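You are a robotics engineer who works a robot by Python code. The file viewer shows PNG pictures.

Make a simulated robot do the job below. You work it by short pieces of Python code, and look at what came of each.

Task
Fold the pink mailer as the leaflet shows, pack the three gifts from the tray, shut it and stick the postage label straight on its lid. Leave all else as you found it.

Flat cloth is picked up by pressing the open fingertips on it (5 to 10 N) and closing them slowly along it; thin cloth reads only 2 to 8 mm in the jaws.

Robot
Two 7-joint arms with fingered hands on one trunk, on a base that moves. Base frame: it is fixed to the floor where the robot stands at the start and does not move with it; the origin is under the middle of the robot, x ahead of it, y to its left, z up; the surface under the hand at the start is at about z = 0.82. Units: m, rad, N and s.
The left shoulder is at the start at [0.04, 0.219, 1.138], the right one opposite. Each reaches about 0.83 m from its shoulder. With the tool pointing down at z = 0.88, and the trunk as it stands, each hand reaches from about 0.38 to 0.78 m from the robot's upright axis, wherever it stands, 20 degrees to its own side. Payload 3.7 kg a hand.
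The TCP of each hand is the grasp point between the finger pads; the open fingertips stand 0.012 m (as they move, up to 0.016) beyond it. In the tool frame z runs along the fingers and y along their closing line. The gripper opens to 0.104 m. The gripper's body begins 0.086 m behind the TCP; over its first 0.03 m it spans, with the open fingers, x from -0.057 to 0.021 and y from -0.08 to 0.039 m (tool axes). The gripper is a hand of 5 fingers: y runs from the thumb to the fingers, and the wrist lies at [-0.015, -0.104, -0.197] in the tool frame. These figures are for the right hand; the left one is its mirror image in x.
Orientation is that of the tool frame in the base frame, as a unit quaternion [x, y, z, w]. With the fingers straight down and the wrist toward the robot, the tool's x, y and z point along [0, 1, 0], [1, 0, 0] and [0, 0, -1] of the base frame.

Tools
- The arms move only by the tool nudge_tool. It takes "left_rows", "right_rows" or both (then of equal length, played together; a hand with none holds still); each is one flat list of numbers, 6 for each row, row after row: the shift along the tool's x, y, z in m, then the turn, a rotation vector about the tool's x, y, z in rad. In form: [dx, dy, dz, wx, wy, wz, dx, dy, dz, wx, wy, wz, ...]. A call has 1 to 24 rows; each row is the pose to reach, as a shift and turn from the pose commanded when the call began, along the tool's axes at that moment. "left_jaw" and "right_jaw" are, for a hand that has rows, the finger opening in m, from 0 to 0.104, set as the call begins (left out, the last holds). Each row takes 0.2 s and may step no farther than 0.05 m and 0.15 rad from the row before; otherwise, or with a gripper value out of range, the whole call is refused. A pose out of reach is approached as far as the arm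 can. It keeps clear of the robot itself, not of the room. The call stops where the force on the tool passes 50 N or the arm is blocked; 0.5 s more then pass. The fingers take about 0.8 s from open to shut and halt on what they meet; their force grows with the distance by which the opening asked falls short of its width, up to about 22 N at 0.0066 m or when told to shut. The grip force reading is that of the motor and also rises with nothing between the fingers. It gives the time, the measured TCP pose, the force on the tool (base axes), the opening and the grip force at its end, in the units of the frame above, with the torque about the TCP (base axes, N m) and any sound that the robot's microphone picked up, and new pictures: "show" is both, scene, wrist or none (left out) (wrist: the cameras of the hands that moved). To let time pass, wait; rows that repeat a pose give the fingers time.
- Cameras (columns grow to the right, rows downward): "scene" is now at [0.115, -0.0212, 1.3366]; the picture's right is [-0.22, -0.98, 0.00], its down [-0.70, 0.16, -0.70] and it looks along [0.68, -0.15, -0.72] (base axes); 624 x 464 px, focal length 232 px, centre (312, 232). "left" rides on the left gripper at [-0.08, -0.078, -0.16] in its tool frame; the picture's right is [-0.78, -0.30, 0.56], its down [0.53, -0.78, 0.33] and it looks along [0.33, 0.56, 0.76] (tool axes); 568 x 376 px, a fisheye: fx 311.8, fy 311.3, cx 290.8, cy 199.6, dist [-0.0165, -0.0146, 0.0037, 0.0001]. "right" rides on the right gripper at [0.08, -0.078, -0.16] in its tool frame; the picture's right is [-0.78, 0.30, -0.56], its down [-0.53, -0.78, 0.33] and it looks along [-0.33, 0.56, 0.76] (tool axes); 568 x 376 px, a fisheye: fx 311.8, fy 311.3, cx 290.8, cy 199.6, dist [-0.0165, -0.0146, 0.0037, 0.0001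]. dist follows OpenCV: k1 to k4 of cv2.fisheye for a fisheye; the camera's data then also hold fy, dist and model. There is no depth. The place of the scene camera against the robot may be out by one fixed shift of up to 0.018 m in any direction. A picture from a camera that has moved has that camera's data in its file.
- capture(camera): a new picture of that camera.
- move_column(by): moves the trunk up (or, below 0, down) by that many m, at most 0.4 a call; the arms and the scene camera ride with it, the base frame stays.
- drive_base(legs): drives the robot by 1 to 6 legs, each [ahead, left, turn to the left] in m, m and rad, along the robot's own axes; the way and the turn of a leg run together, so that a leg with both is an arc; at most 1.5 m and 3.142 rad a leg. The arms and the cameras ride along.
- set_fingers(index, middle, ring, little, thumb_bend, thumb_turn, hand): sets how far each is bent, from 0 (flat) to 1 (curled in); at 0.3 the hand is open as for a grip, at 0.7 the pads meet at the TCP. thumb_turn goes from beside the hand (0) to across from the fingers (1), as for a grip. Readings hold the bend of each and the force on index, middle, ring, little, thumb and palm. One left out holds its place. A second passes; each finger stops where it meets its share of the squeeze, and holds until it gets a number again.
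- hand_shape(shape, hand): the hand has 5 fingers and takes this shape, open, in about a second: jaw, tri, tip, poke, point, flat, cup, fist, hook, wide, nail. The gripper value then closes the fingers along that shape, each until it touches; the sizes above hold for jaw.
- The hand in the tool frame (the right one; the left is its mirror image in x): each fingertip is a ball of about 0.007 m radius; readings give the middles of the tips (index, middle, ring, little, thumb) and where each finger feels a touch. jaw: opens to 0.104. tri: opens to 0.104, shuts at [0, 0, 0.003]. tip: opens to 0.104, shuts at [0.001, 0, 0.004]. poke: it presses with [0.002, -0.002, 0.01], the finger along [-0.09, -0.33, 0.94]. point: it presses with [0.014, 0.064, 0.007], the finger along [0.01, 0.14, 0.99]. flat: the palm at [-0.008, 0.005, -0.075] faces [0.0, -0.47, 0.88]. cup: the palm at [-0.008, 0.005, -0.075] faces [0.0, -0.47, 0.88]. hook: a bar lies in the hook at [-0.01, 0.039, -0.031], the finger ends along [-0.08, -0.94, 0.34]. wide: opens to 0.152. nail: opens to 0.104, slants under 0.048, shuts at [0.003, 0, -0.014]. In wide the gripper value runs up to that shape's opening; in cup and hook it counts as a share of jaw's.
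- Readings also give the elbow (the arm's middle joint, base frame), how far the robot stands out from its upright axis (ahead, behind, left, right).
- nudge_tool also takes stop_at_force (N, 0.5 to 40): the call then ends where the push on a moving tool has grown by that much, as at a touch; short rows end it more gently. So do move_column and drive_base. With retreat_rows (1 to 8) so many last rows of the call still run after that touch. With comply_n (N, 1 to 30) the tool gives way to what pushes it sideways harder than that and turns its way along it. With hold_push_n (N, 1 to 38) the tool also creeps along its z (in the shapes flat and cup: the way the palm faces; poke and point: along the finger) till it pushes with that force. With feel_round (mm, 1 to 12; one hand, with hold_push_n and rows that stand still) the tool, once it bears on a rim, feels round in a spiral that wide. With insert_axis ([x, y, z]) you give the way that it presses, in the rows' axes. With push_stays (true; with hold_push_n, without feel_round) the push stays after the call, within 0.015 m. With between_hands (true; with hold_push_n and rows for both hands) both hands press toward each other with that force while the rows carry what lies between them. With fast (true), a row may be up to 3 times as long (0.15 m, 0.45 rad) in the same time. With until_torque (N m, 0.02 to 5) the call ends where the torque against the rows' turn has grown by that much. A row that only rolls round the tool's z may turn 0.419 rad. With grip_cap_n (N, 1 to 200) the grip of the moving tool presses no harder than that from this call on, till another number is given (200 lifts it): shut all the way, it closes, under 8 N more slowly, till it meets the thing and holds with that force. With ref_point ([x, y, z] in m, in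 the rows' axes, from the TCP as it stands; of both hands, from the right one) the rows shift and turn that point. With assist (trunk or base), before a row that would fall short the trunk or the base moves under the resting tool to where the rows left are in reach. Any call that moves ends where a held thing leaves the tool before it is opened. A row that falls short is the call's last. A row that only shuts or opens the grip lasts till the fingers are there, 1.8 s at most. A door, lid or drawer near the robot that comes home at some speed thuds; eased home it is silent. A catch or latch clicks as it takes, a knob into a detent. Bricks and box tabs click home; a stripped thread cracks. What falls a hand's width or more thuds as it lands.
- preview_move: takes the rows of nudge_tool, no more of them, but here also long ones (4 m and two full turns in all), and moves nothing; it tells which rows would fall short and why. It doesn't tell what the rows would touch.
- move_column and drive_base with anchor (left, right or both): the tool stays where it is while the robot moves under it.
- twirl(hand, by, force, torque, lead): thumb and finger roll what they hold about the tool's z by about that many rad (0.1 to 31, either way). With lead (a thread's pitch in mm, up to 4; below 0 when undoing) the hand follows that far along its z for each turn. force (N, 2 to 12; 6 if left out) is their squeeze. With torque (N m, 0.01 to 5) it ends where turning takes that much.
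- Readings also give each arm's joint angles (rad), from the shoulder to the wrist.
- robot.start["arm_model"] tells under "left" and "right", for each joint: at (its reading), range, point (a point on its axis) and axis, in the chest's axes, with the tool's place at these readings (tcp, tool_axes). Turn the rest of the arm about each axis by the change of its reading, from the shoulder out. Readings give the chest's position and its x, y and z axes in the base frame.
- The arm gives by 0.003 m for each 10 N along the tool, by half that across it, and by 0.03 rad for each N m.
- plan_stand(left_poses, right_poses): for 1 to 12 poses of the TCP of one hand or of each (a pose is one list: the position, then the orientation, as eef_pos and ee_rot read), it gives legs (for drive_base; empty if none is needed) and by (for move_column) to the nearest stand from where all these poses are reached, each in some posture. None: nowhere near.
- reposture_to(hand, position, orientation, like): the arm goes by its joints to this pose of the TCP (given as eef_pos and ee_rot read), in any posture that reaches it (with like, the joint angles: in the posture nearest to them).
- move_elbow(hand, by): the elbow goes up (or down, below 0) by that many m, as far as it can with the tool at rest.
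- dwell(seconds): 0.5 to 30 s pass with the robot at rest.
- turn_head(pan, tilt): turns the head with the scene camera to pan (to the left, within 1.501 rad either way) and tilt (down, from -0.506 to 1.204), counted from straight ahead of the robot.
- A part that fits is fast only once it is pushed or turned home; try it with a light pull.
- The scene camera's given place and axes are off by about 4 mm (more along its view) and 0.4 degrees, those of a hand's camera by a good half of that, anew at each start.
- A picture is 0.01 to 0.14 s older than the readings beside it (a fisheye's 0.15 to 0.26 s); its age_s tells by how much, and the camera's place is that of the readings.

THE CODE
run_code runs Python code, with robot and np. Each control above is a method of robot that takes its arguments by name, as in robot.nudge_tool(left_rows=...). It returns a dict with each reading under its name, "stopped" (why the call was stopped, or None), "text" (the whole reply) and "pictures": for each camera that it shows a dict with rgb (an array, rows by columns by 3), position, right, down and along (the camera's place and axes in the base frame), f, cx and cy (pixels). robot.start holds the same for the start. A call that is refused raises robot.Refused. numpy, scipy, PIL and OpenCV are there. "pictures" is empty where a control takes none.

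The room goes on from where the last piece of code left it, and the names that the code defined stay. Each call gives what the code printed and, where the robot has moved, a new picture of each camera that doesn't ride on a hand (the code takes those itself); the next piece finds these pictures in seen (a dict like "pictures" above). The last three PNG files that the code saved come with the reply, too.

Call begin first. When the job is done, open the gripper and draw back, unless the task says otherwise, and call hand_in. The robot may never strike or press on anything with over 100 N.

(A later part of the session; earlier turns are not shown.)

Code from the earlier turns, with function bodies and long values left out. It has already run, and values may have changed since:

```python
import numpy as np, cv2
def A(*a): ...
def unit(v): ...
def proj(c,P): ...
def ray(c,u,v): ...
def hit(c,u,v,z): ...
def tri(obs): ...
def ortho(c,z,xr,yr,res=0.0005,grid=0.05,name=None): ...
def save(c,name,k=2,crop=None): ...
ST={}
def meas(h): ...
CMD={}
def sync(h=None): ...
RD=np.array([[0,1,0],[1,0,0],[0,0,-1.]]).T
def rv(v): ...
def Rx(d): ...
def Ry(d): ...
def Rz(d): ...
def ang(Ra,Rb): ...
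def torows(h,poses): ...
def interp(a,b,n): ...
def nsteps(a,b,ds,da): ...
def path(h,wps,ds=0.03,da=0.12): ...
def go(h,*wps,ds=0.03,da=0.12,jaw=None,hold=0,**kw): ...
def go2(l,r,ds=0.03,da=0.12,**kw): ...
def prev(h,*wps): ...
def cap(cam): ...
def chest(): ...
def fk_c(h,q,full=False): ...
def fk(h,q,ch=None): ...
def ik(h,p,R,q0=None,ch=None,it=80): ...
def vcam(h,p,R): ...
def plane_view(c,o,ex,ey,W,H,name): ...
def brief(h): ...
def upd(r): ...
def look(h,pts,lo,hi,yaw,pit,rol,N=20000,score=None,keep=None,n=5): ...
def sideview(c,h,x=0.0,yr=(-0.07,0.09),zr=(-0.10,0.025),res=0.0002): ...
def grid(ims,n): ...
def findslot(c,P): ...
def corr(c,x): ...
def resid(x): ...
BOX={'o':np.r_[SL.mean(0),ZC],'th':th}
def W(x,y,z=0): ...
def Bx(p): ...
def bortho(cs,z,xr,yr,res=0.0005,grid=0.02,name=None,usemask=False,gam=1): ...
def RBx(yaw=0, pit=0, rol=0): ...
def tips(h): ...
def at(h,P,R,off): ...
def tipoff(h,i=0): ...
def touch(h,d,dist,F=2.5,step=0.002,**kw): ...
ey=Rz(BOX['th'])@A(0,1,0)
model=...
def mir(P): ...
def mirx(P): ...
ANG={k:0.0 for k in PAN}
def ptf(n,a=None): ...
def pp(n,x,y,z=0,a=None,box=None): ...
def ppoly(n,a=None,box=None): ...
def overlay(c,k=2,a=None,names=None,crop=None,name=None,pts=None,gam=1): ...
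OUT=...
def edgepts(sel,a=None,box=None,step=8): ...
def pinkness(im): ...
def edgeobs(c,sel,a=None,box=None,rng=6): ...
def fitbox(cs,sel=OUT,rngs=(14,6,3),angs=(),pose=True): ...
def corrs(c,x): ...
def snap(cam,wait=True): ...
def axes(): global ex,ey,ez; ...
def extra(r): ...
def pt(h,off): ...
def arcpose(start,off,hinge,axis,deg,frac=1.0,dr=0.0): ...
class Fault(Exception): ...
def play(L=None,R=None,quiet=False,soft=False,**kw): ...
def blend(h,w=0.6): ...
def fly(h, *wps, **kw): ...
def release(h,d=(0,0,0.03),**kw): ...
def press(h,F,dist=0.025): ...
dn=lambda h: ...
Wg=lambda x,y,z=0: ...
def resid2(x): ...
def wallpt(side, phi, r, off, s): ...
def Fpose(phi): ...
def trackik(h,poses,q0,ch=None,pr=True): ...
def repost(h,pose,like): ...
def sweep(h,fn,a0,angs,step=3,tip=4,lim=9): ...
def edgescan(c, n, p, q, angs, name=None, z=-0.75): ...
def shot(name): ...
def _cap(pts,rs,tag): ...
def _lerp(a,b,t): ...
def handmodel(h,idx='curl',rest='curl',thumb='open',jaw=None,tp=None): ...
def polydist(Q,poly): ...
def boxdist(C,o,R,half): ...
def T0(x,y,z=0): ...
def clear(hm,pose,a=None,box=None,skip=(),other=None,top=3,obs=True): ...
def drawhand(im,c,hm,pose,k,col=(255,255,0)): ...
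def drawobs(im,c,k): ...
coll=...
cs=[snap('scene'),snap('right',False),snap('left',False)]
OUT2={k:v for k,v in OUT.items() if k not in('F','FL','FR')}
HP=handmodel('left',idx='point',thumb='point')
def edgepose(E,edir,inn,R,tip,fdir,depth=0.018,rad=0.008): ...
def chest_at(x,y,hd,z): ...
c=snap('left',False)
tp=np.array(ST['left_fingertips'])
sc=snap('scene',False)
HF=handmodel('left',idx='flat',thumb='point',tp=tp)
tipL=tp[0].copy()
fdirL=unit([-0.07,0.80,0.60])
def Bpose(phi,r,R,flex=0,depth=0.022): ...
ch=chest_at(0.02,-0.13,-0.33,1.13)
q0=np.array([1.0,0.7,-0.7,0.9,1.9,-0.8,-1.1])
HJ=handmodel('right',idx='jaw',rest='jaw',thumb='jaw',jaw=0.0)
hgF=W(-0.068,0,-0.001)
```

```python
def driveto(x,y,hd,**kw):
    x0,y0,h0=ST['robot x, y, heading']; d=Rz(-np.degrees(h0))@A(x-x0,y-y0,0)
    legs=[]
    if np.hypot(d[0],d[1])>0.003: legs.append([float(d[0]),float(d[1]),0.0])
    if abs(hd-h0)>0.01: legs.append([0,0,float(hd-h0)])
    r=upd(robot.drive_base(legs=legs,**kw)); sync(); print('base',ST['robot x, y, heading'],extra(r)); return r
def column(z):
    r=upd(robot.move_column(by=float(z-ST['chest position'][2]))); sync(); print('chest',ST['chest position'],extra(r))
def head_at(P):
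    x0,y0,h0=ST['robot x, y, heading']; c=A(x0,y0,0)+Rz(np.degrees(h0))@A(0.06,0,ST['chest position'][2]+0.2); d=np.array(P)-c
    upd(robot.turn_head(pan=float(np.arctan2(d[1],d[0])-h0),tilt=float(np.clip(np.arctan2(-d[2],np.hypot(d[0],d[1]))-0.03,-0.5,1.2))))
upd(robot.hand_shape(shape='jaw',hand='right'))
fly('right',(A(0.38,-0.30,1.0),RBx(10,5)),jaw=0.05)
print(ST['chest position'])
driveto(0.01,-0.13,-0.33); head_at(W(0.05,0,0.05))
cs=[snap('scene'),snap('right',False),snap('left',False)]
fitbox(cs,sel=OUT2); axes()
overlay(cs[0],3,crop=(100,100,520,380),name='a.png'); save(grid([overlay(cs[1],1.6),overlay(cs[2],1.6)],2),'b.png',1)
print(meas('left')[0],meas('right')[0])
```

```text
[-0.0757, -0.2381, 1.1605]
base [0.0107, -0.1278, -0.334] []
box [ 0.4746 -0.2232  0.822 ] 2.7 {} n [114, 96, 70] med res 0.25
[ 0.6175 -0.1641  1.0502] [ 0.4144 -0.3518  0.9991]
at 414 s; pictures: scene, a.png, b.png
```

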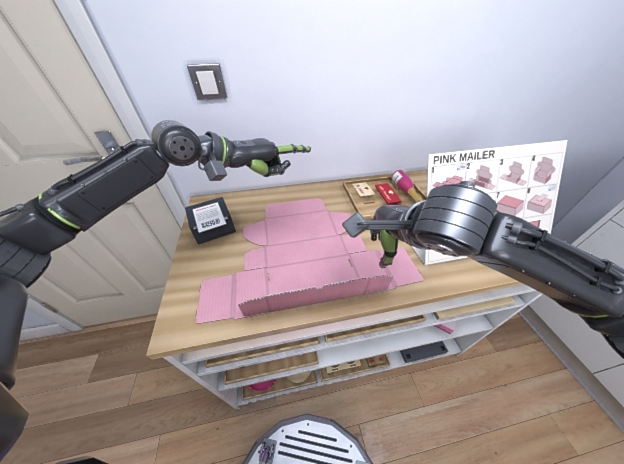

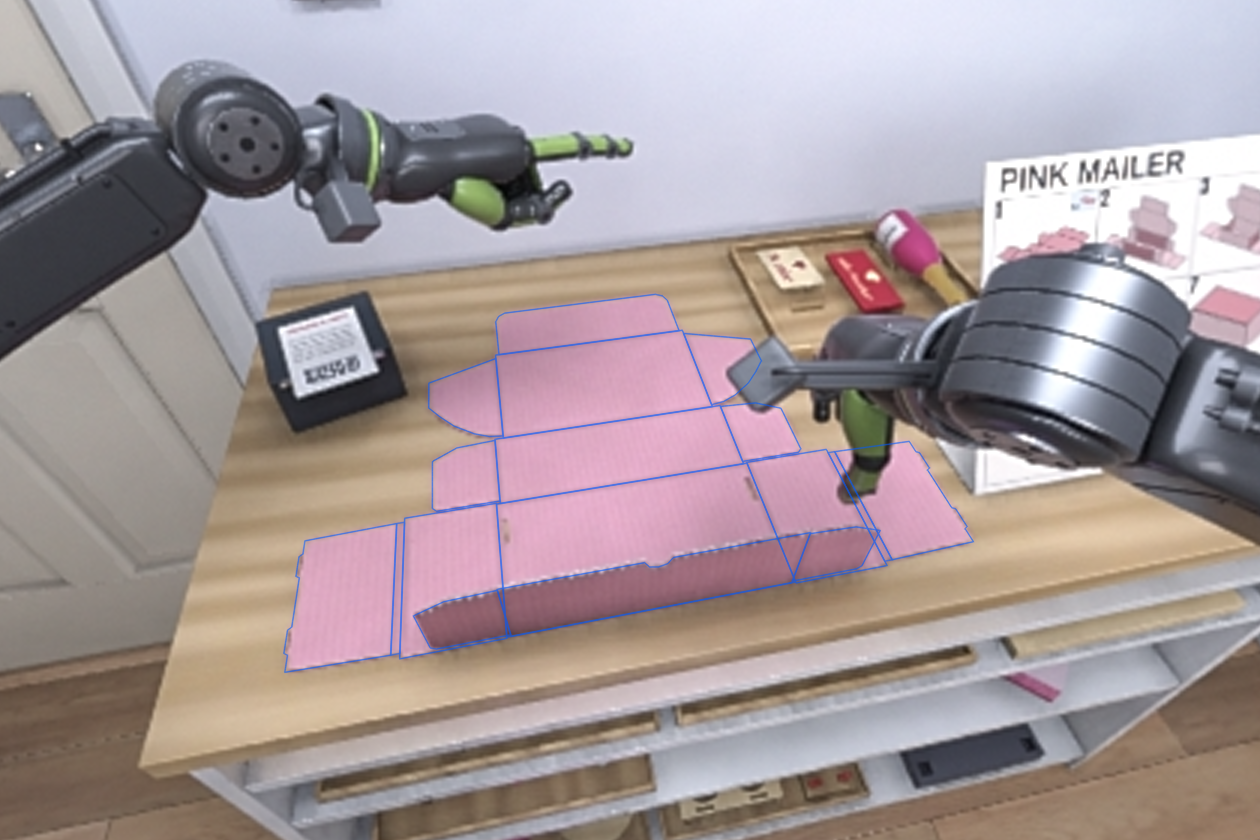

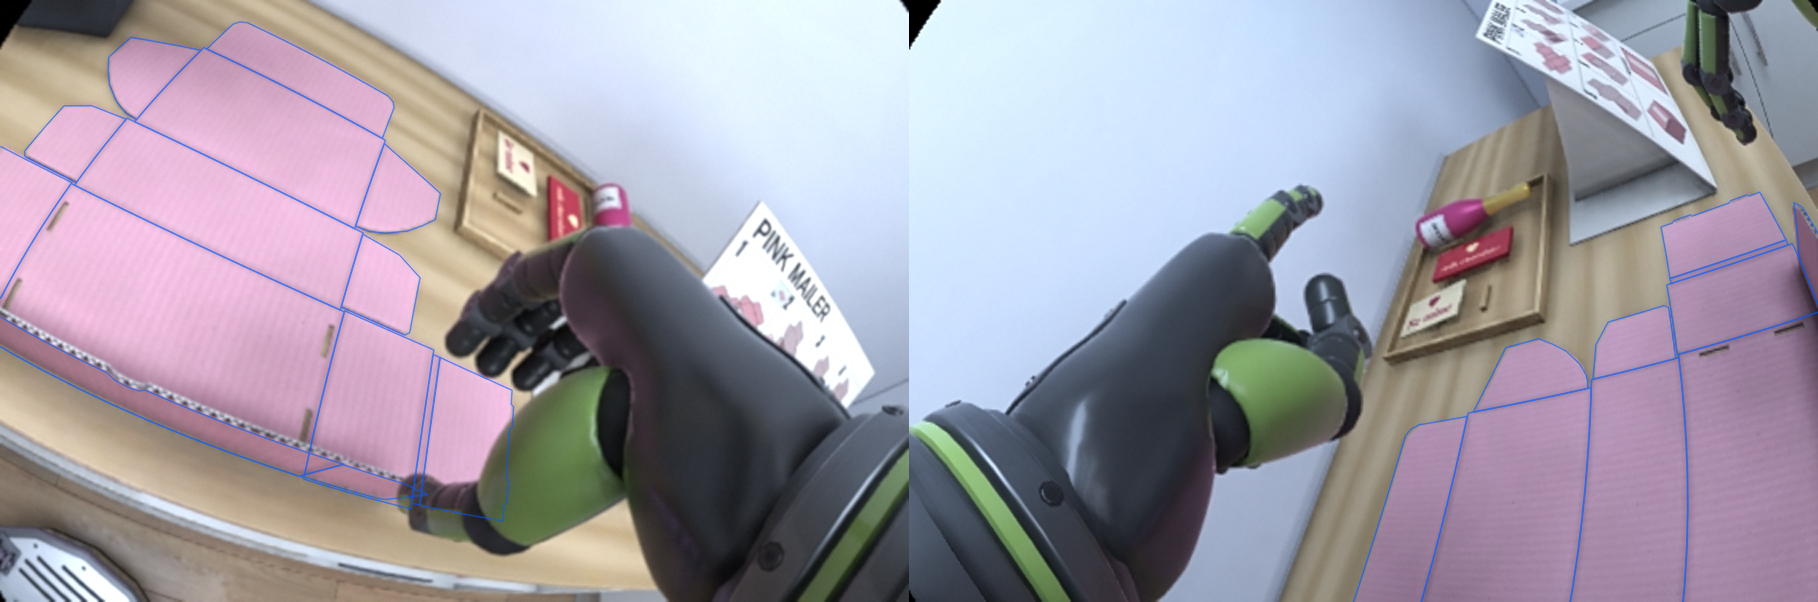

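```python
RLb=RBx(-66,20)
pin,_,_=Bpose(27,255,RLb); fw=RLb@fdirL; fh=unit([fw[0],fw[1],0])
stand=(pin[0]-fh*0.06+A(0,0,0.01),RLb)
print(clear(HF,stand)); prev('left',stand,pin)
fly('left',(stand[0]+A(0,0,0.05),RLb),stand); print(brief('left'),ST['left_joint angles'])
g0=(W(-0.0705,-0.02,0.057),RBx(0,5))
prev('right',g0,arcpose(g0,A(0,0,0),W(-0.068,0,-0.001),-ey,30))
fly('right',(g0[0]+A(0,0,0.06),g0[1]),g0)
r=go('right',CMD['right'],jaw=0.0,hold=4,grip_cap_n=16); print(ST['right_fingertips'])
```

```text
[(0.4, 'l1', 'disp'), (70.4, 'l1', 'table'), (82.0, 't2', 'DL')]
every row is in reach
left fingertips at the last pose, as now bent (base frame): [[0.775, -0.119, 0.923], [0.745, -0.012, 0.919], [0.757, -0.002, 0.923], [0.766, 0.004, 0.926], [0.749, -0.066, 0.911]]
L p=[0.7257 0.0151 0.8757] err=[ 0.  -0.1 -0.4] ang=0.002 F=[-0.1, 0.2, -0.6] T=[0.03, 0.02, 0.01] open=0.0454 ff=[0.0, 0.1, 0.1, 0.0, 0.0, 0.0] [0.983, 0.848, -0.84, 0.864, 2.018, -0.977, -1.203]
every row is in reach
right fingertips at the last pose, as now bent (base frame): [[0.403, -0.24, 0.885], [0.404, -0.257, 0.885], [0.403, -0.274, 0.889], [0.399, -0.289, 0.9], [0.35, -0.249, 0.849]]
R p=[ 0.4045 -0.2467  0.8782] err=[ 0.3 -0.5 -0.8] ang=0.004 F=[-0.8, 0.1, -0.6] T=[0.04, -0.03, 0.05] open=0.0001 ff=[7.4, 5.3, 1.2, 0.5, 14.4, 0.0] meanF=[-0.24, -0.09, 0.25]
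  >> ['right: [[0.005, 0.0007, 0.0035], [-0.0116, -0.0006, 0.0042], [-0.0274, -0.0024, -0.0007], [-0.0422, -0.0029, -0.0119], [0.0002, -0.0014, 0.0018]]']
[[0.0053, 0.0057, 0.0039], [-0.0098, 0.0047, 0.0036], [-0.0269, 0.0037, 0.0002], [-0.044, 0.0019, -0.0121], [-0.0004, -0.0066, 0.0031]]
at 424 s; pictures: scene
```

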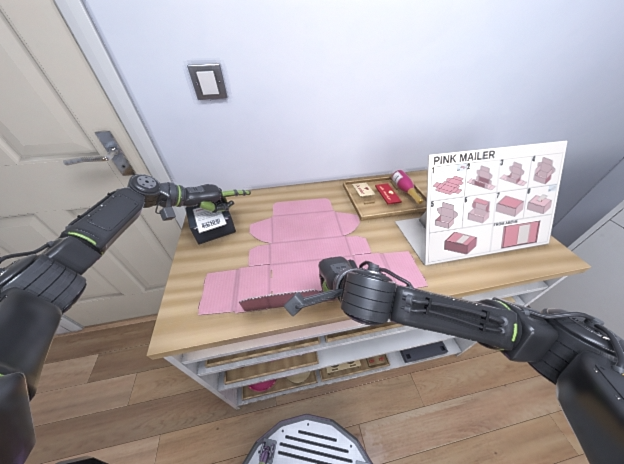

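```python
fly('left',CMD['left'][0]+A(0,0,0.018))
cs=[snap('scene'),snap('left',False)]; fitbox(cs,sel=OUT2); axes()
g1=(CMD['right'][0]+A(0,0,-0.001),CMD['right'][1].copy()); hgF=W(-0.068,0,-0.001); a0=0
for a in (12,24,34):
    P=[arcpose(g1,A(0,0,0),hgF,-ey,x) for x in np.linspace(a0,a,6)[1:]]; a0=a
    r=play(R=P+[P[-1]]*2)
cs=[snap('scene'),snap('right',False),snap('left',False)]
overlay(cs[0],3,crop=(100,100,520,380),name='a.png',names=[]); save(grid([cs[1]['rgb'],cs[2]['rgb']],2),'b.png',1.6)
```

```text
box [ 0.4784 -0.2271  0.822 ] -1.22 {} n [126, 75] med res 0.51
R p=[ 0.3911 -0.2473  0.8765] err=[-1.3 -1.3  0.9] ang=0.007 F=[-0.1, -1.1, 2.5] T=[-0.04, -0.05, 0.06] open=0.0001 ff=[8.1, 5.8, 1.0, 0.6, 14.3, 0.1] meanF=[0.13, -0.51, 2.17]
  >> ['right: [[0.0046, 0.0009, 0.0042], [-0.0111, 0.0006, 0.0034], [-0.0274, -0.0019, -0.0005], [-0.0425, -0.0031, -0.0112], [-0.0008, -0.0017, 0.0026]]']
R p=[ 0.3815 -0.2459  0.8716] err=[ 0.  -0.2  0.9] ang=0.006 F=[-0.4, 0.1, 3.3] T=[-0.04, 0.03, 0.07] open=0.0001 ff=[7.9, 5.7, 0.9, 1.2, 14.2, 0.0] meanF=[-0.02, -0.5, 3.29]
  >> ['right: [[0.0049, 0.0016, 0.0036], [-0.0102, -0.0002, 0.0036], [-0.028, -0.0007, 0.0005], [-0.0432, -0.003, -0.0124], [-0.0012, -0.002, 0.0032]]']
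R p=[ 0.3733 -0.2462  0.866 ] err=[ 0.  -0.7  1. ] ang=0.005 F=[-0.7, -1.0, 3.4] T=[-0.02, -0.02, 0.03] open=0.0001 ff=[8.0, 5.9, 0.9, 0.8, 13.8, 0.0] meanF=[-0.27, -1.76, 3.0]
  >> ['right: [[0.0052, 0.001, 0.004], [-0.0107, -0.0004, 0.0042], [-0.0267, -0.0018, -0.0001], [-0.0429, -0.0038, -0.0122], [-0.0013, -0.0021, 0.0031]]']
at 430 s; pictures: scene, a.png, b.png
```

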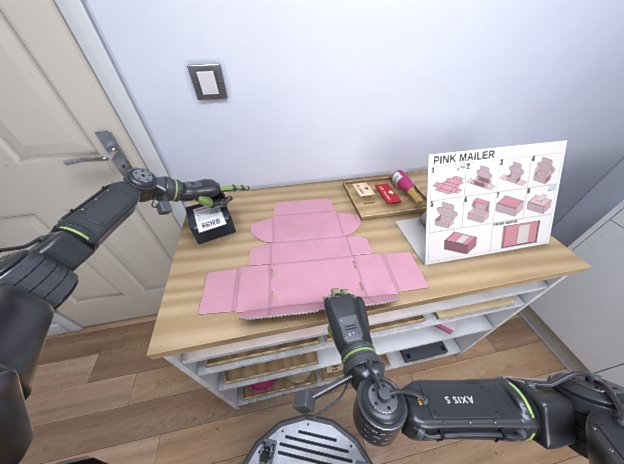

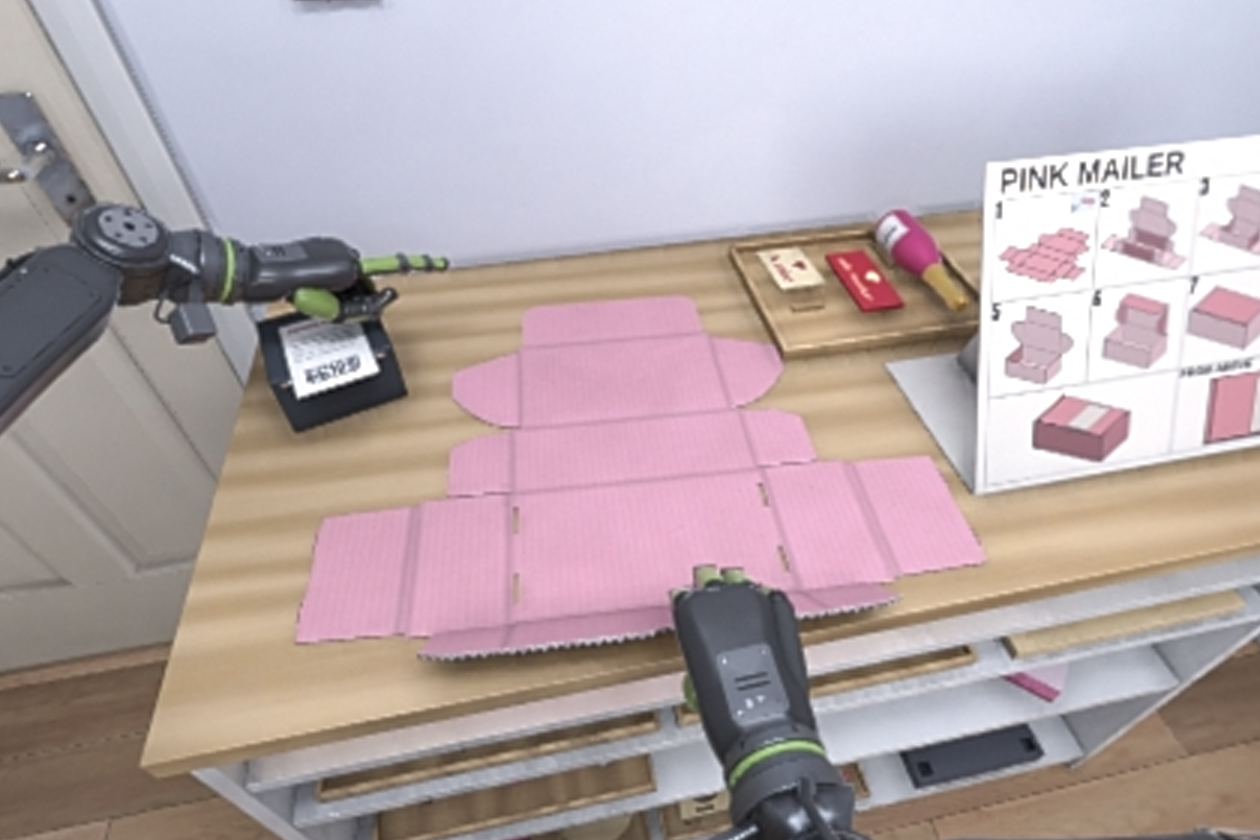

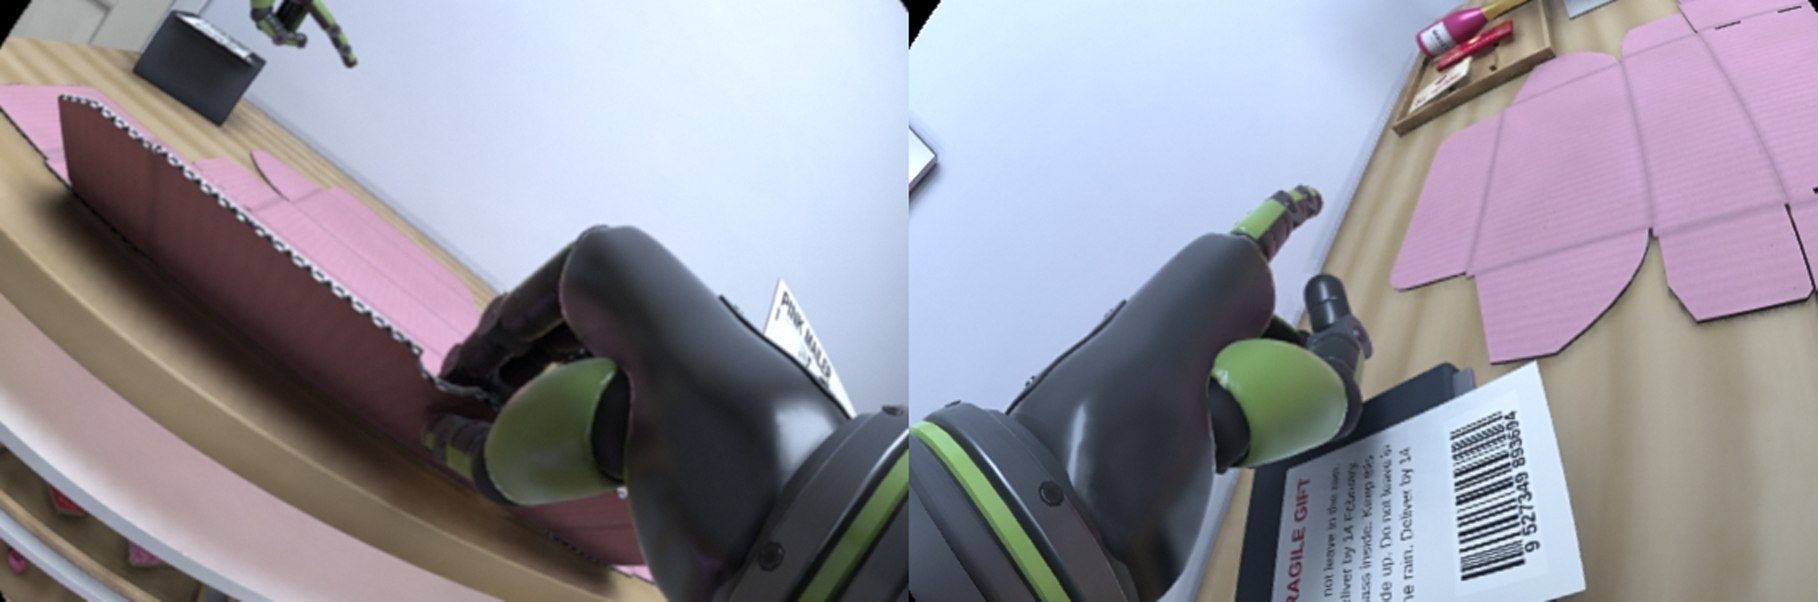

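```python
ANG['F']=55
print(edgescan(cs[1],'F',(-149,15),(-149,115),np.arange(30,100,0.25)),edgescan(cs[0],'F',(-149,15),(-149,115),np.arange(30,100,0.25)))
overlay(cs[0],3,crop=(100,100,520,380),name='a.png'); save(grid([overlay(cs[1],1.6),overlay(cs[2],1.6)],2),'b.png',1)
LAB1=cs[2]
```

```text
(47.9, 75.9) (47.9, 21.8)
at 430 s; pictures: a.png, b.png
```

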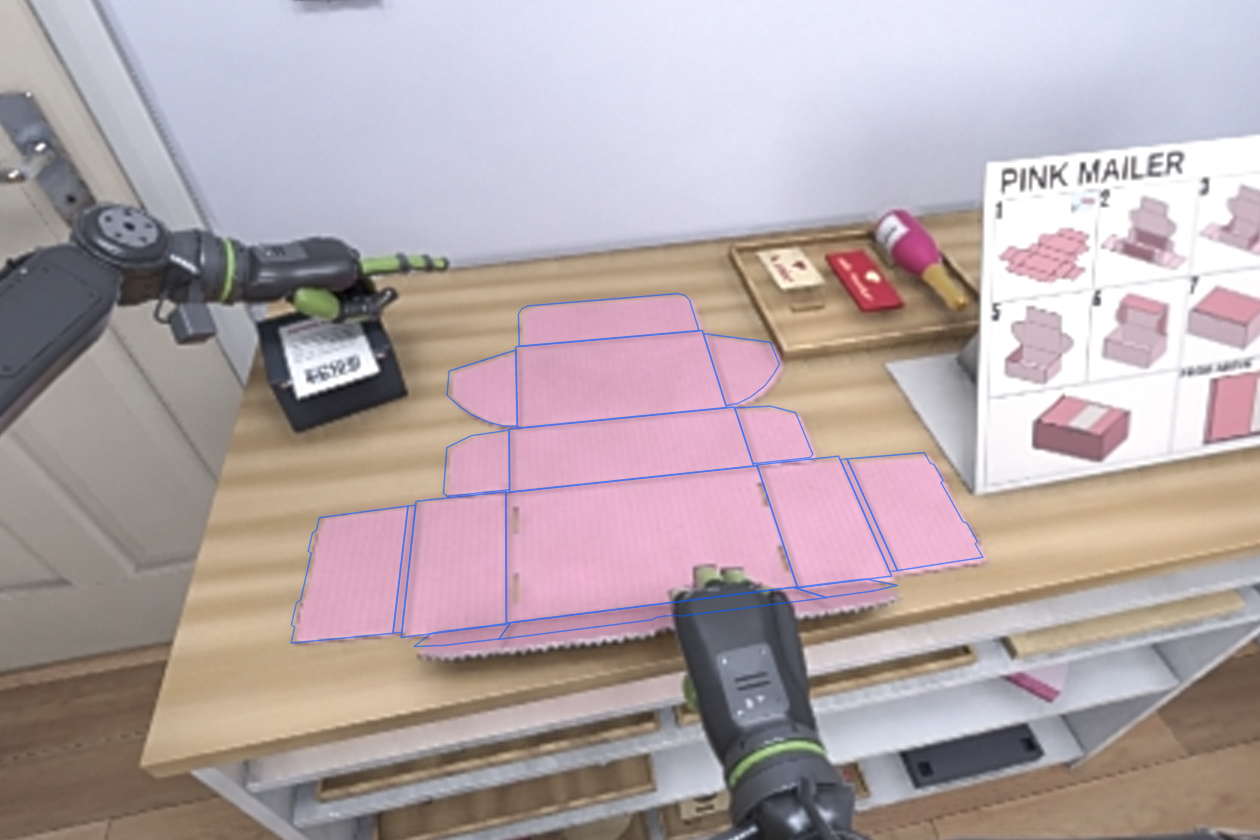

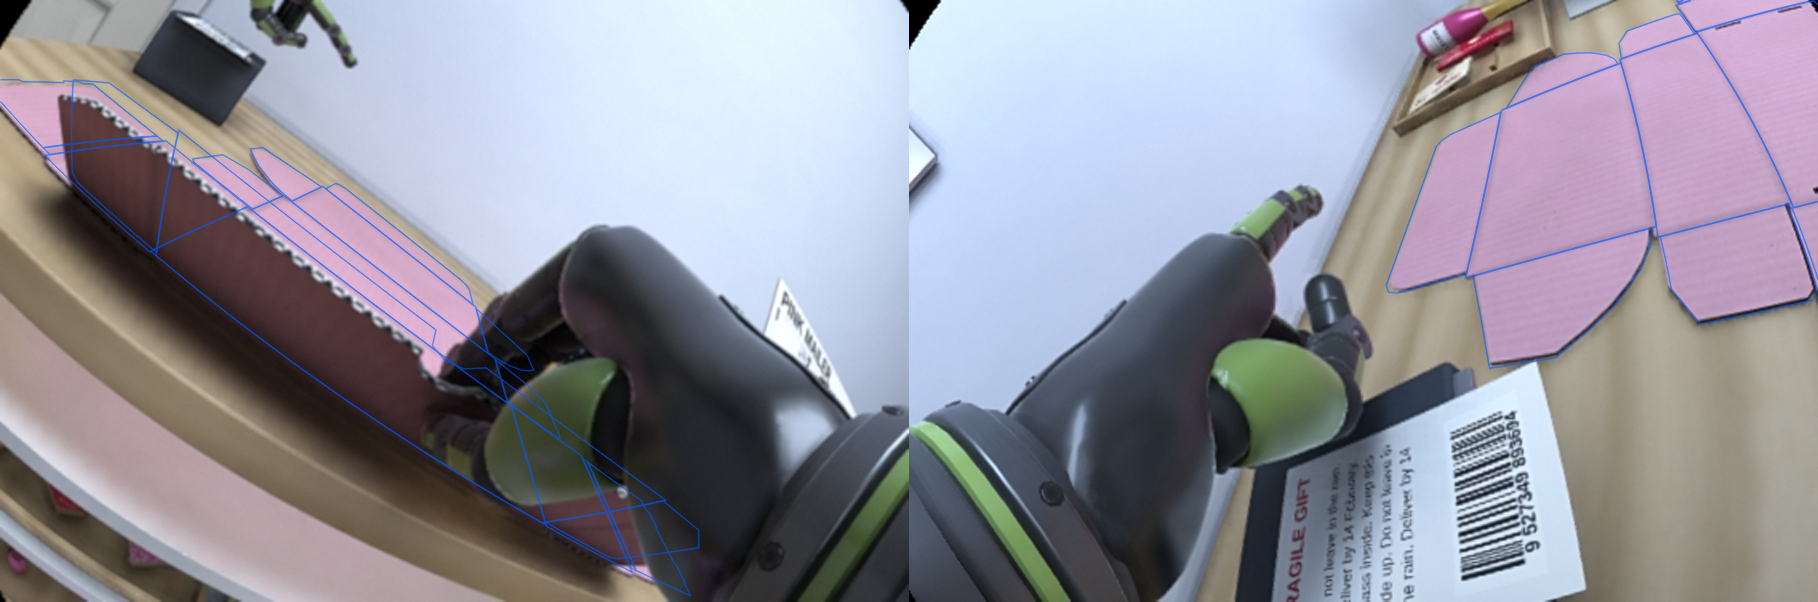

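```python
gH=(CMD['right'][0].copy(),CMD['right'][1].copy())
r=go('right',(gH[0]+A(0.003,0,0.004),gH[1]),jaw=0.06,hold=4)
cs=[snap('scene'),snap('right',False),snap('left',False)]; fitbox([cs[0],cs[2]],sel=OUT2); axes()
print(edgescan(cs[1],'F',(-149,15),(-149,115),np.arange(30,100,0.25)),edgescan(cs[0],'F',(-149,15),(-149,115),np.arange(30,100,0.25)))
ANG['F']=60
overlay(cs[0],3,crop=(100,100,520,380),name='a.png'); save(grid([overlay(cs[1],1.6),overlay(cs[2],1.6)],2),'b.png',1)
```

```text
R p=[ 0.3767 -0.2463  0.8685] err=[ 0.4 -0.8 -0.5] ang=0.003 F=[-0.5, 0.2, 1.2] T=[0.01, 0.01, 0.0] open=0.0593 ff=[0.0, 0.0, 0.0, 0.0, 0.1, 0.0] meanF=[0.03, 0.09, 0.21]
box [ 0.4766 -0.2271  0.822 ] -1.65 {} n [135, 74] med res 0.61
(63.6, 57.0) (63.4, 22.9)
at 432 s; pictures: scene, a.png, b.png
```

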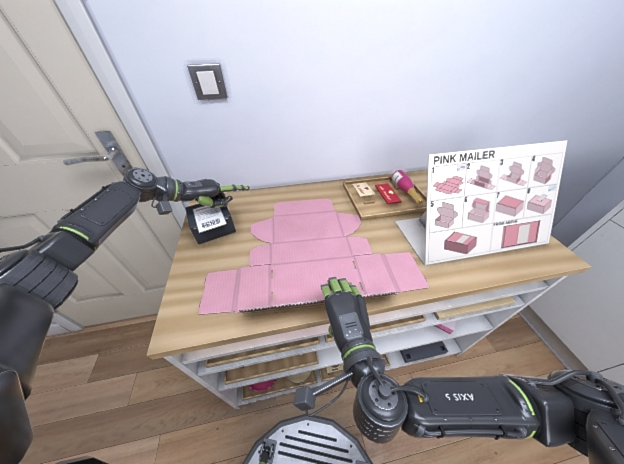

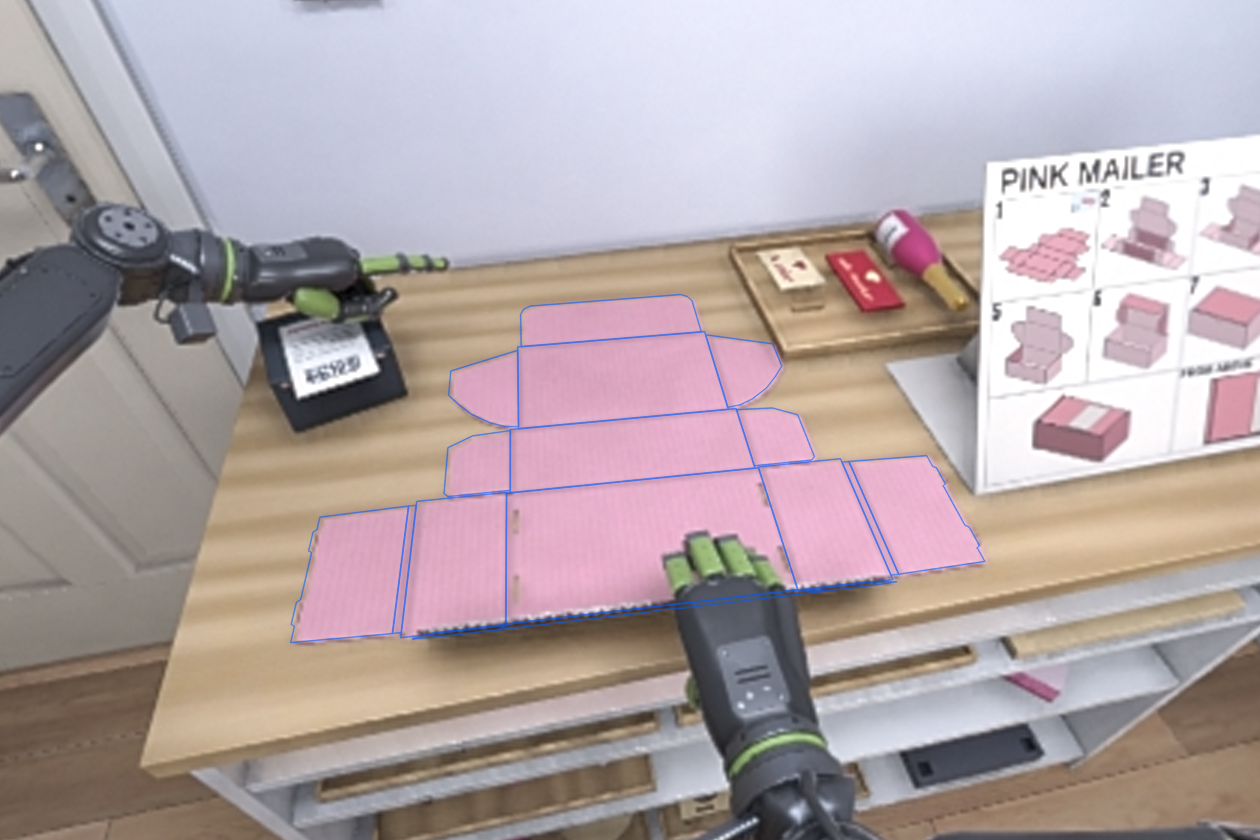

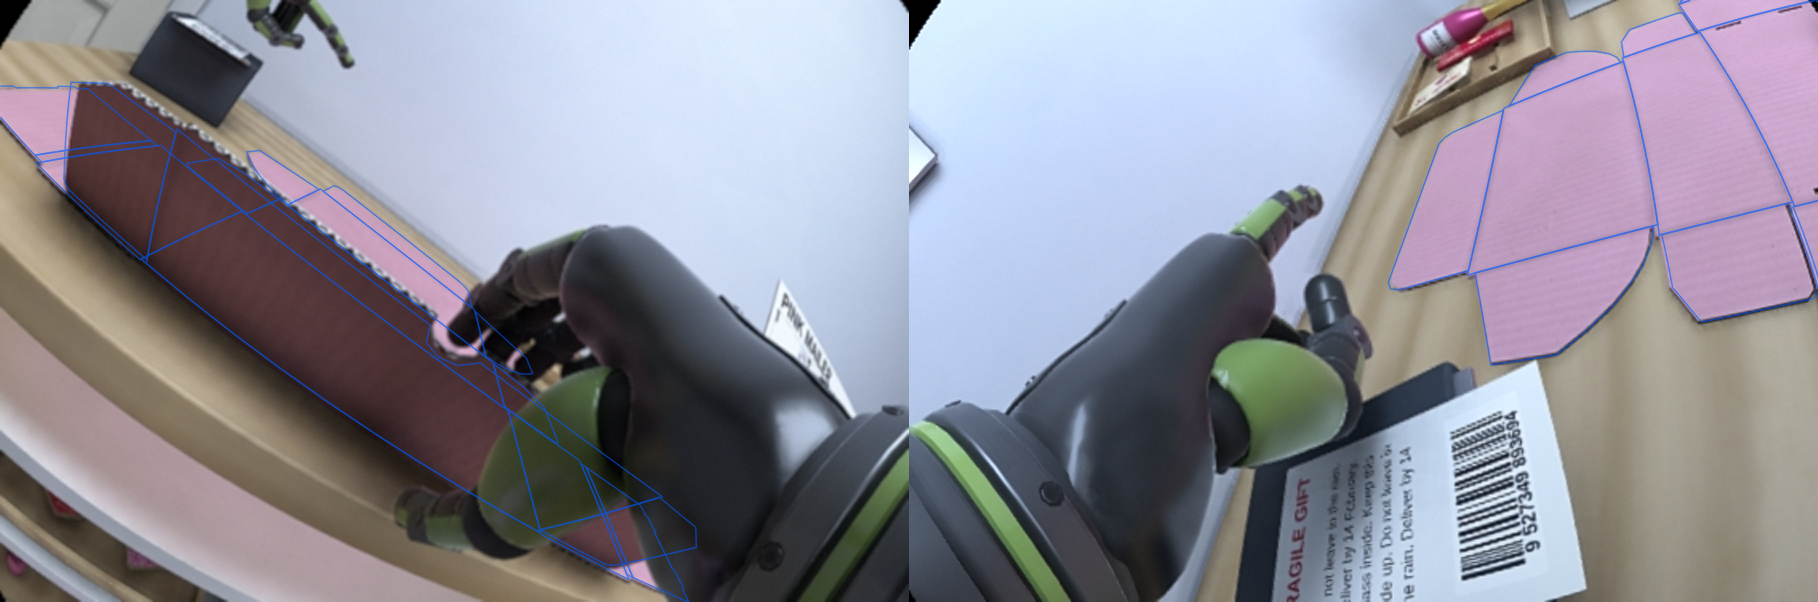

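```python
model=model.replace("Rz(b['th'])","BM(b)"); coll=coll.replace("Rz(b['th'])","BM(b)")
def BM(b): return Rz(b['th'])@b['T'] if 'T' in b else Rz(b['th'])
_a=dict(ANG); exec(model); exec(coll); ANG.update(_a); ANG['F']=63.5
def tilted(beta):
    T=Ry(beta); h=A(0.067,0,0); b={'o':BOX['o']+Rz(BOX['th'])@(h-T@h),'th':BOX['th'],'T':T}; a=dict(ANG); a['B']=beta; return a,b
HT=handmodel('left',idx='tipi',thumb='open')
gR=(pp('F',-67-57,-45,-0.75),RBx(3,25)); hgB=W(0.067,0,0)
for X0,Y0,yaw,rol in((0.108,0.045,-88,15),(0.108,0.045,-88,-15),(0.105,0.05,-88,-22),(0.11,0.04,-88,-28)):
    hold=(W(X0,Y0,0.009),Rz(BOX['th']+yaw)@Rx(rol)@RD); q,e=ik('left',*hold); print(X0,rol,np.round(q,2),round(e,4),Bx(hold[0]+hold[1]@A(-0.084,-0.084,-0.17)))
    for beta in (0,50,60,70,80):
        a,b=tilted(beta); pr=arcpose(gR,A(0,0,0),hgB,ey,beta); q,e=ik('right',*pr)
        print('  ',beta,clear(HT,hold,a,b,skip=[('i2','B'),('t3','B'),('i2','table'),('t3','table')],other=(HJ,pr)),np.round(q,2),round(e,4))
```

```text
0.108 15 [ 1.12  0.7  -1.33  1.51  1.35 -0.81 -0.59] 0.0 [-0.02    0.1246  0.1515]
   0 [(8.4, 't3', 'BL'), (9.2, 'i1', 'B'), (11.2, 'i1', 'table')] [ 0.9   0.6  -1.56  2.32 -0.14 -1.4   1.37] 0.0
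   50 [(-9.2, 'cam0', 'FL'), (-8.9, 'cam0', 'F'), (8.4, 't3', 'BL')] [ 1.4   0.18 -1.19  1.39  1.21 -1.7   0.78] 0.0001
   60 [(-10.0, 'wrist0', 'FL'), (-8.5, 'wrist0', 'F'), (8.4, 't3', 'BL')] [ 1.49  0.01 -1.21  0.95  1.31 -1.76  0.57] 0.0
   70 [(-39.7, 'wrist0', 'FL'), (-29.0, 'wrist0', 'F'), (8.4, 't3', 'BL')] [ 1.63 -0.36 -1.25  0.07  1.34 -1.77  0.13] 0.0174
   80 [(-36.3, 'wrist0', 'F'), (-31.2, 'wrist0', 'FL'), (8.4, 't3', 'BL')] [ 1.56 -0.2  -1.23  0.42  1.36 -1.88  0.32] 0.0669
0.108 -15 [ 1.17  0.46 -1.21  0.88  1.85 -1.26 -0.91] 0.0 [0.068  0.1277 0.1949]
   0 [(8.5, 't3', 'BL'), (9.7, 'i1', 'B'), (11.7, 'i1', 'table')] [ 0.9   0.6  -1.56  2.32 -0.14 -1.4   1.37] 0.0
   50 [(8.5, 't3', 'BL'), (9.7, 'i1', 'B'), (11.7, 'i1', 'table')] [ 1.4   0.18 -1.19  1.39  1.21 -1.7   0.78] 0.0001
   60 [(2.9, 'cam1', 'F'), (3.3, 'cam1', 'FL'), (8.5, 't3', 'BL')] [ 1.49  0.01 -1.21  0.95  1.31 -1.76  0.57] 0.0
   70 [(-10.7, 'cam1', 'FL'), (-8.7, 'cam1', 'F'), (8.5, 't3', 'BL')] [ 1.63 -0.36 -1.25  0.07  1.34 -1.77  0.13] 0.0174
   80 [(-8.9, 'cam0', 'FL'), (-7.7, 'cam0', 'F'), (8.5, 't3', 'BL')] [ 1.56 -0.2  -1.23  0.42  1.36 -1.88  0.32] 0.0669
0.105 -22 [ 1.19  0.39 -1.2   0.69  1.92 -1.38 -0.97] 0.0001 [0.0879 0.1335 0.1981]
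   0 [(4.2, 't3', 'BL'), (9.5, 'i1', 'B'), (11.5, 'i1', 'table')] [ 0.9   0.6  -1.56  2.32 -0.14 -1.4   1.37] 0.0
   50 [(4.2, 't3', 'BL'), (9.5, 'i1', 'B'), (11.5, 'i1', 'table')] [ 1.4   0.18 -1.19  1.39  1.21 -1.7   0.78] 0.0001
   60 [(4.2, 't3', 'BL'), (9.5, 'i1', 'B'), (11.5, 'i1', 'table')] [ 1.49  0.01 -1.21  0.95  1.31 -1.76  0.57] 0.0
   70 [(-5.1, 'cam1', 'FL'), (-2.3, 'cam1', 'F'), (4.2, 't3', 'BL')] [ 1.63 -0.36 -1.25  0.07  1.34 -1.77  0.13] 0.0174
   80 [(-3.4, 'cam0', 'FL'), (0.7, 'cam0', 'F'), (4.2, 't3', 'BL')] [ 1.56 -0.2  -1.23  0.42  1.36 -1.88  0.32] 0.0669
0.11 -28 [ 1.28  0.13 -1.19  0.14  1.96 -1.55 -1.17] 0.0025 [0.1127 0.1241 0.1985]
   0 [(9.2, 'i1', 'B'), (11.2, 'i1', 'table'), (13.1, 't3', 'BL')] [ 0.9   0.6  -1.56  2.32 -0.14 -1.4   1.37] 0.0
   50 [(9.2, 'i1', 'B'), (11.2, 'i1', 'table'), (13.1, 't3', 'BL')] [ 1.4   0.18 -1.19  1.39  1.21 -1.7   0.78] 0.0001
   60 [(9.2, 'i1', 'B'), (11.2, 'i1', 'table'), (13.1, 't3', 'BL')] [ 1.49  0.01 -1.21  0.95  1.31 -1.76  0.57] 0.0
   70 [(9.2, 'i1', 'B'), (11.2, 'i1', 'table'), (13.1, 't3', 'BL')] [ 1.63 -0.36 -1.25  0.07  1.34 -1.77  0.13] 0.0174
   80 [(-5.6, 'cam1', 'F'), (-4.8, 'cam1', 'FL'), (9.2, 'i1', 'B')] [ 1.56 -0.2  -1.23  0.42  1.36 -1.88  0.32] 0.0669
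at 432 s; pictures: none, as the robot has not moved
```

```python
def check(hm,poses,a=None,box=None,skip=(),other=None,minc=3,label=''):
    worst=min(clear(hm,p,a,box,skip,other,top=1)[0] for p in poses)
    if worst[0]<minc: raise Fault('clearance %s %s'%(label,worst))
    return worst
fly('left',CMD['left'][0]+A(-0.04,-0.02,0.08))
upd(robot.hand_shape(shape='tip',hand='left')); go('left',CMD['left'],jaw=0.104,hold=3,quiet=True)
Rh=Rz(BOX['th']-86)@Rx(-21)@RD
wp=[(W(0.108,0.04,0.09),Rh),(W(0.108,0.04,0.025),Rh)]
print(check(HT,path('left',wp),other=(HJ,CMD['right']))); prev('left',*wp)
fly('left',*wp)
r=touch('left',[0,0,-1],0.025,quiet=True)
r=go('left',CMD['left'],hold=8,hold_push_n=22,push_stays=True,insert_axis=[float(x) for x in CMD['left'][1].T@A(0,0,-1)]); print(Bx(tips('left')[[0,4]]))
gR=(pp('F',-67-58,-45,-0.75),RBx(3,25))
fly('right',gR)
r=go('right',CMD['right'],jaw=0.0,hold=4,grip_cap_n=20)
```

```text
(14.9, 't3', 'B')
every row is in reach
left fingertips at the last pose, as now bent (base frame): [[0.587, -0.25, 0.845], [0.61, -0.186, 0.887], [0.628, -0.183, 0.889], [0.642, -0.181, 0.891], [0.582, -0.132, 0.845]]
L p=[ 0.5864 -0.1926  0.8325] err=[ 0.6 -1.1 10.1] ang=0.003 F=[-0.5, 0.3, 1.4] T=[-0.01, 0.03, -0.02] open=0.0985 ff=[0.7, 0.0, 0.0, 0.0, 0.6, 0.0]
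  >> ['left: [[0.0023, 0.0592, 0.0085], -, -, -, [0.0016, -0.0599, 0.0075]]', 'stopped in row 11 (left hand): FORCEhe tool got']
L p=[ 0.5866 -0.1949  0.8299] err=[ 0.2 -2.3 -2.6] ang=0.013 F=[0.1, 1.0, 23.4] T=[-0.02, -0.03, 0.04] open=0.0894 ff=[12.1, 0.1, 0.0, 0.0, 10.4, 0.0] meanF=[0.53, 1.37, 19.14]
  >> ['left: [[0.0035, 0.0625, 0.007], -, -, -, [0.0043, -0.0693, 0.0055]]']
[[ 0.1135 -0.0208  0.0061]
 [ 0.1035  0.0984  0.008 ]]
R p=[ 0.3822 -0.2686  0.8721] err=[ 1.   1.6 -1. ] ang=0.008 F=[0.8, 1.5, 0.3] T=[-0.05, -0.01, 0.14] open=0.0000 ff=[8.5, 6.6, 3.1, 0.4, 17.9, 0.0] meanF=[0.41, 0.23, 0.06]
  >> ['left: [[0.0055, 0.0625, 0.0065], -, -, -, [0.0043, -0.0669, 0.0067]]', 'right: [[0.0049, -0.0004, 0.0032], [-0.0114, -0.0008, 0.0039], [-0.0271, -0.0021, 0.001], [-0.0436, -0.0039, -0.0119], [-0.0001, -0.0027, 0.0023]]']
at 451 s; pictures: scene
```

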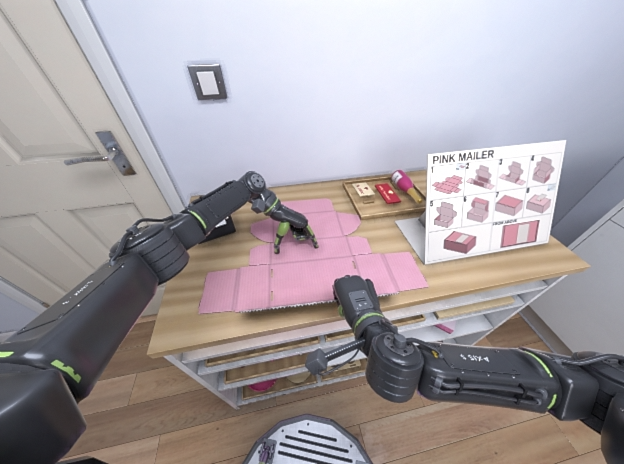

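```python
gS=(CMD['right'][0].copy(),CMD['right'][1].copy()); gp0=pp('F',-125,-45,-0.75)
def Ipose(beta):
    a,b=tilted(beta); a['F']=63.5-7.5*min(beta,40)/40; rot=(beta+a['F']-63.5)*0.72
    return (gS[0]+pp('F',-125,-45,-0.75,a,b)-gp0, rv(ey*np.radians(rot))@gS[1])
print(trackik('right',[Ipose(66)],ST['right_joint angles'],pr=False))
sweep('right',Ipose,0,(10,20,30,42,54),step=2.5,lim=8)
cs=[snap('scene',False),snap('right',False),snap('left',False)]
overlay(cs[0],3,crop=(100,100,520,380),name='a.png',names=[]); save(grid([cs[1]['rgb'],cs[2]['rgb']],2),'b.png',1.6)
```

```text
[array([ 1.4563,  0.1552, -1.2238,  1.3105,  1.1596, -1.5749,  0.7341])]
10 F [ 0.89  1.5  -2.63] |F| 3.15 ff [7.2, 6.5, 2.6, 2.0, 18.4, 0.0] tip [-0.0904 -0.0449  0.071 ] other [11.4, 0.0, 0.0, 0.0, 11.4, 0.0]
20 F [ 0.4  -0.01 -3.14] |F| 3.17 ff [7.4, 6.3, 2.7, 2.7, 19.6, 0.0] tip [-0.0758 -0.0457  0.0971] other [10.6, 0.0, 0.0, 0.0, 10.2, 0.0]
30 F [ 0.22 -0.84 -3.74] |F| 3.84 ff [6.8, 6.6, 2.8, 3.1, 19.1, 0.1] tip [-0.0601 -0.0461  0.1204] other [12.2, 0.0, 0.0, 0.0, 8.9, 0.0]
42 F [-0.6   1.96 -3.23] |F| 3.83 ff [6.0, 6.0, 3.2, 3.6, 19.0, 0.0] tip [-0.0338 -0.0454  0.1443] other [10.3, 0.1, 0.0, 0.0, 11.1, 0.1]
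54 F [-1.43  0.68 -3.37] |F| 3.72 ff [6.2, 5.9, 2.5, 4.3, 19.1, 0.0] tip [-0.0019 -0.0458  0.1623] other [10.7, 0.1, 0.0, 0.0, 10.6, 0.1]
at 463 s; pictures: scene, a.png, b.png
```

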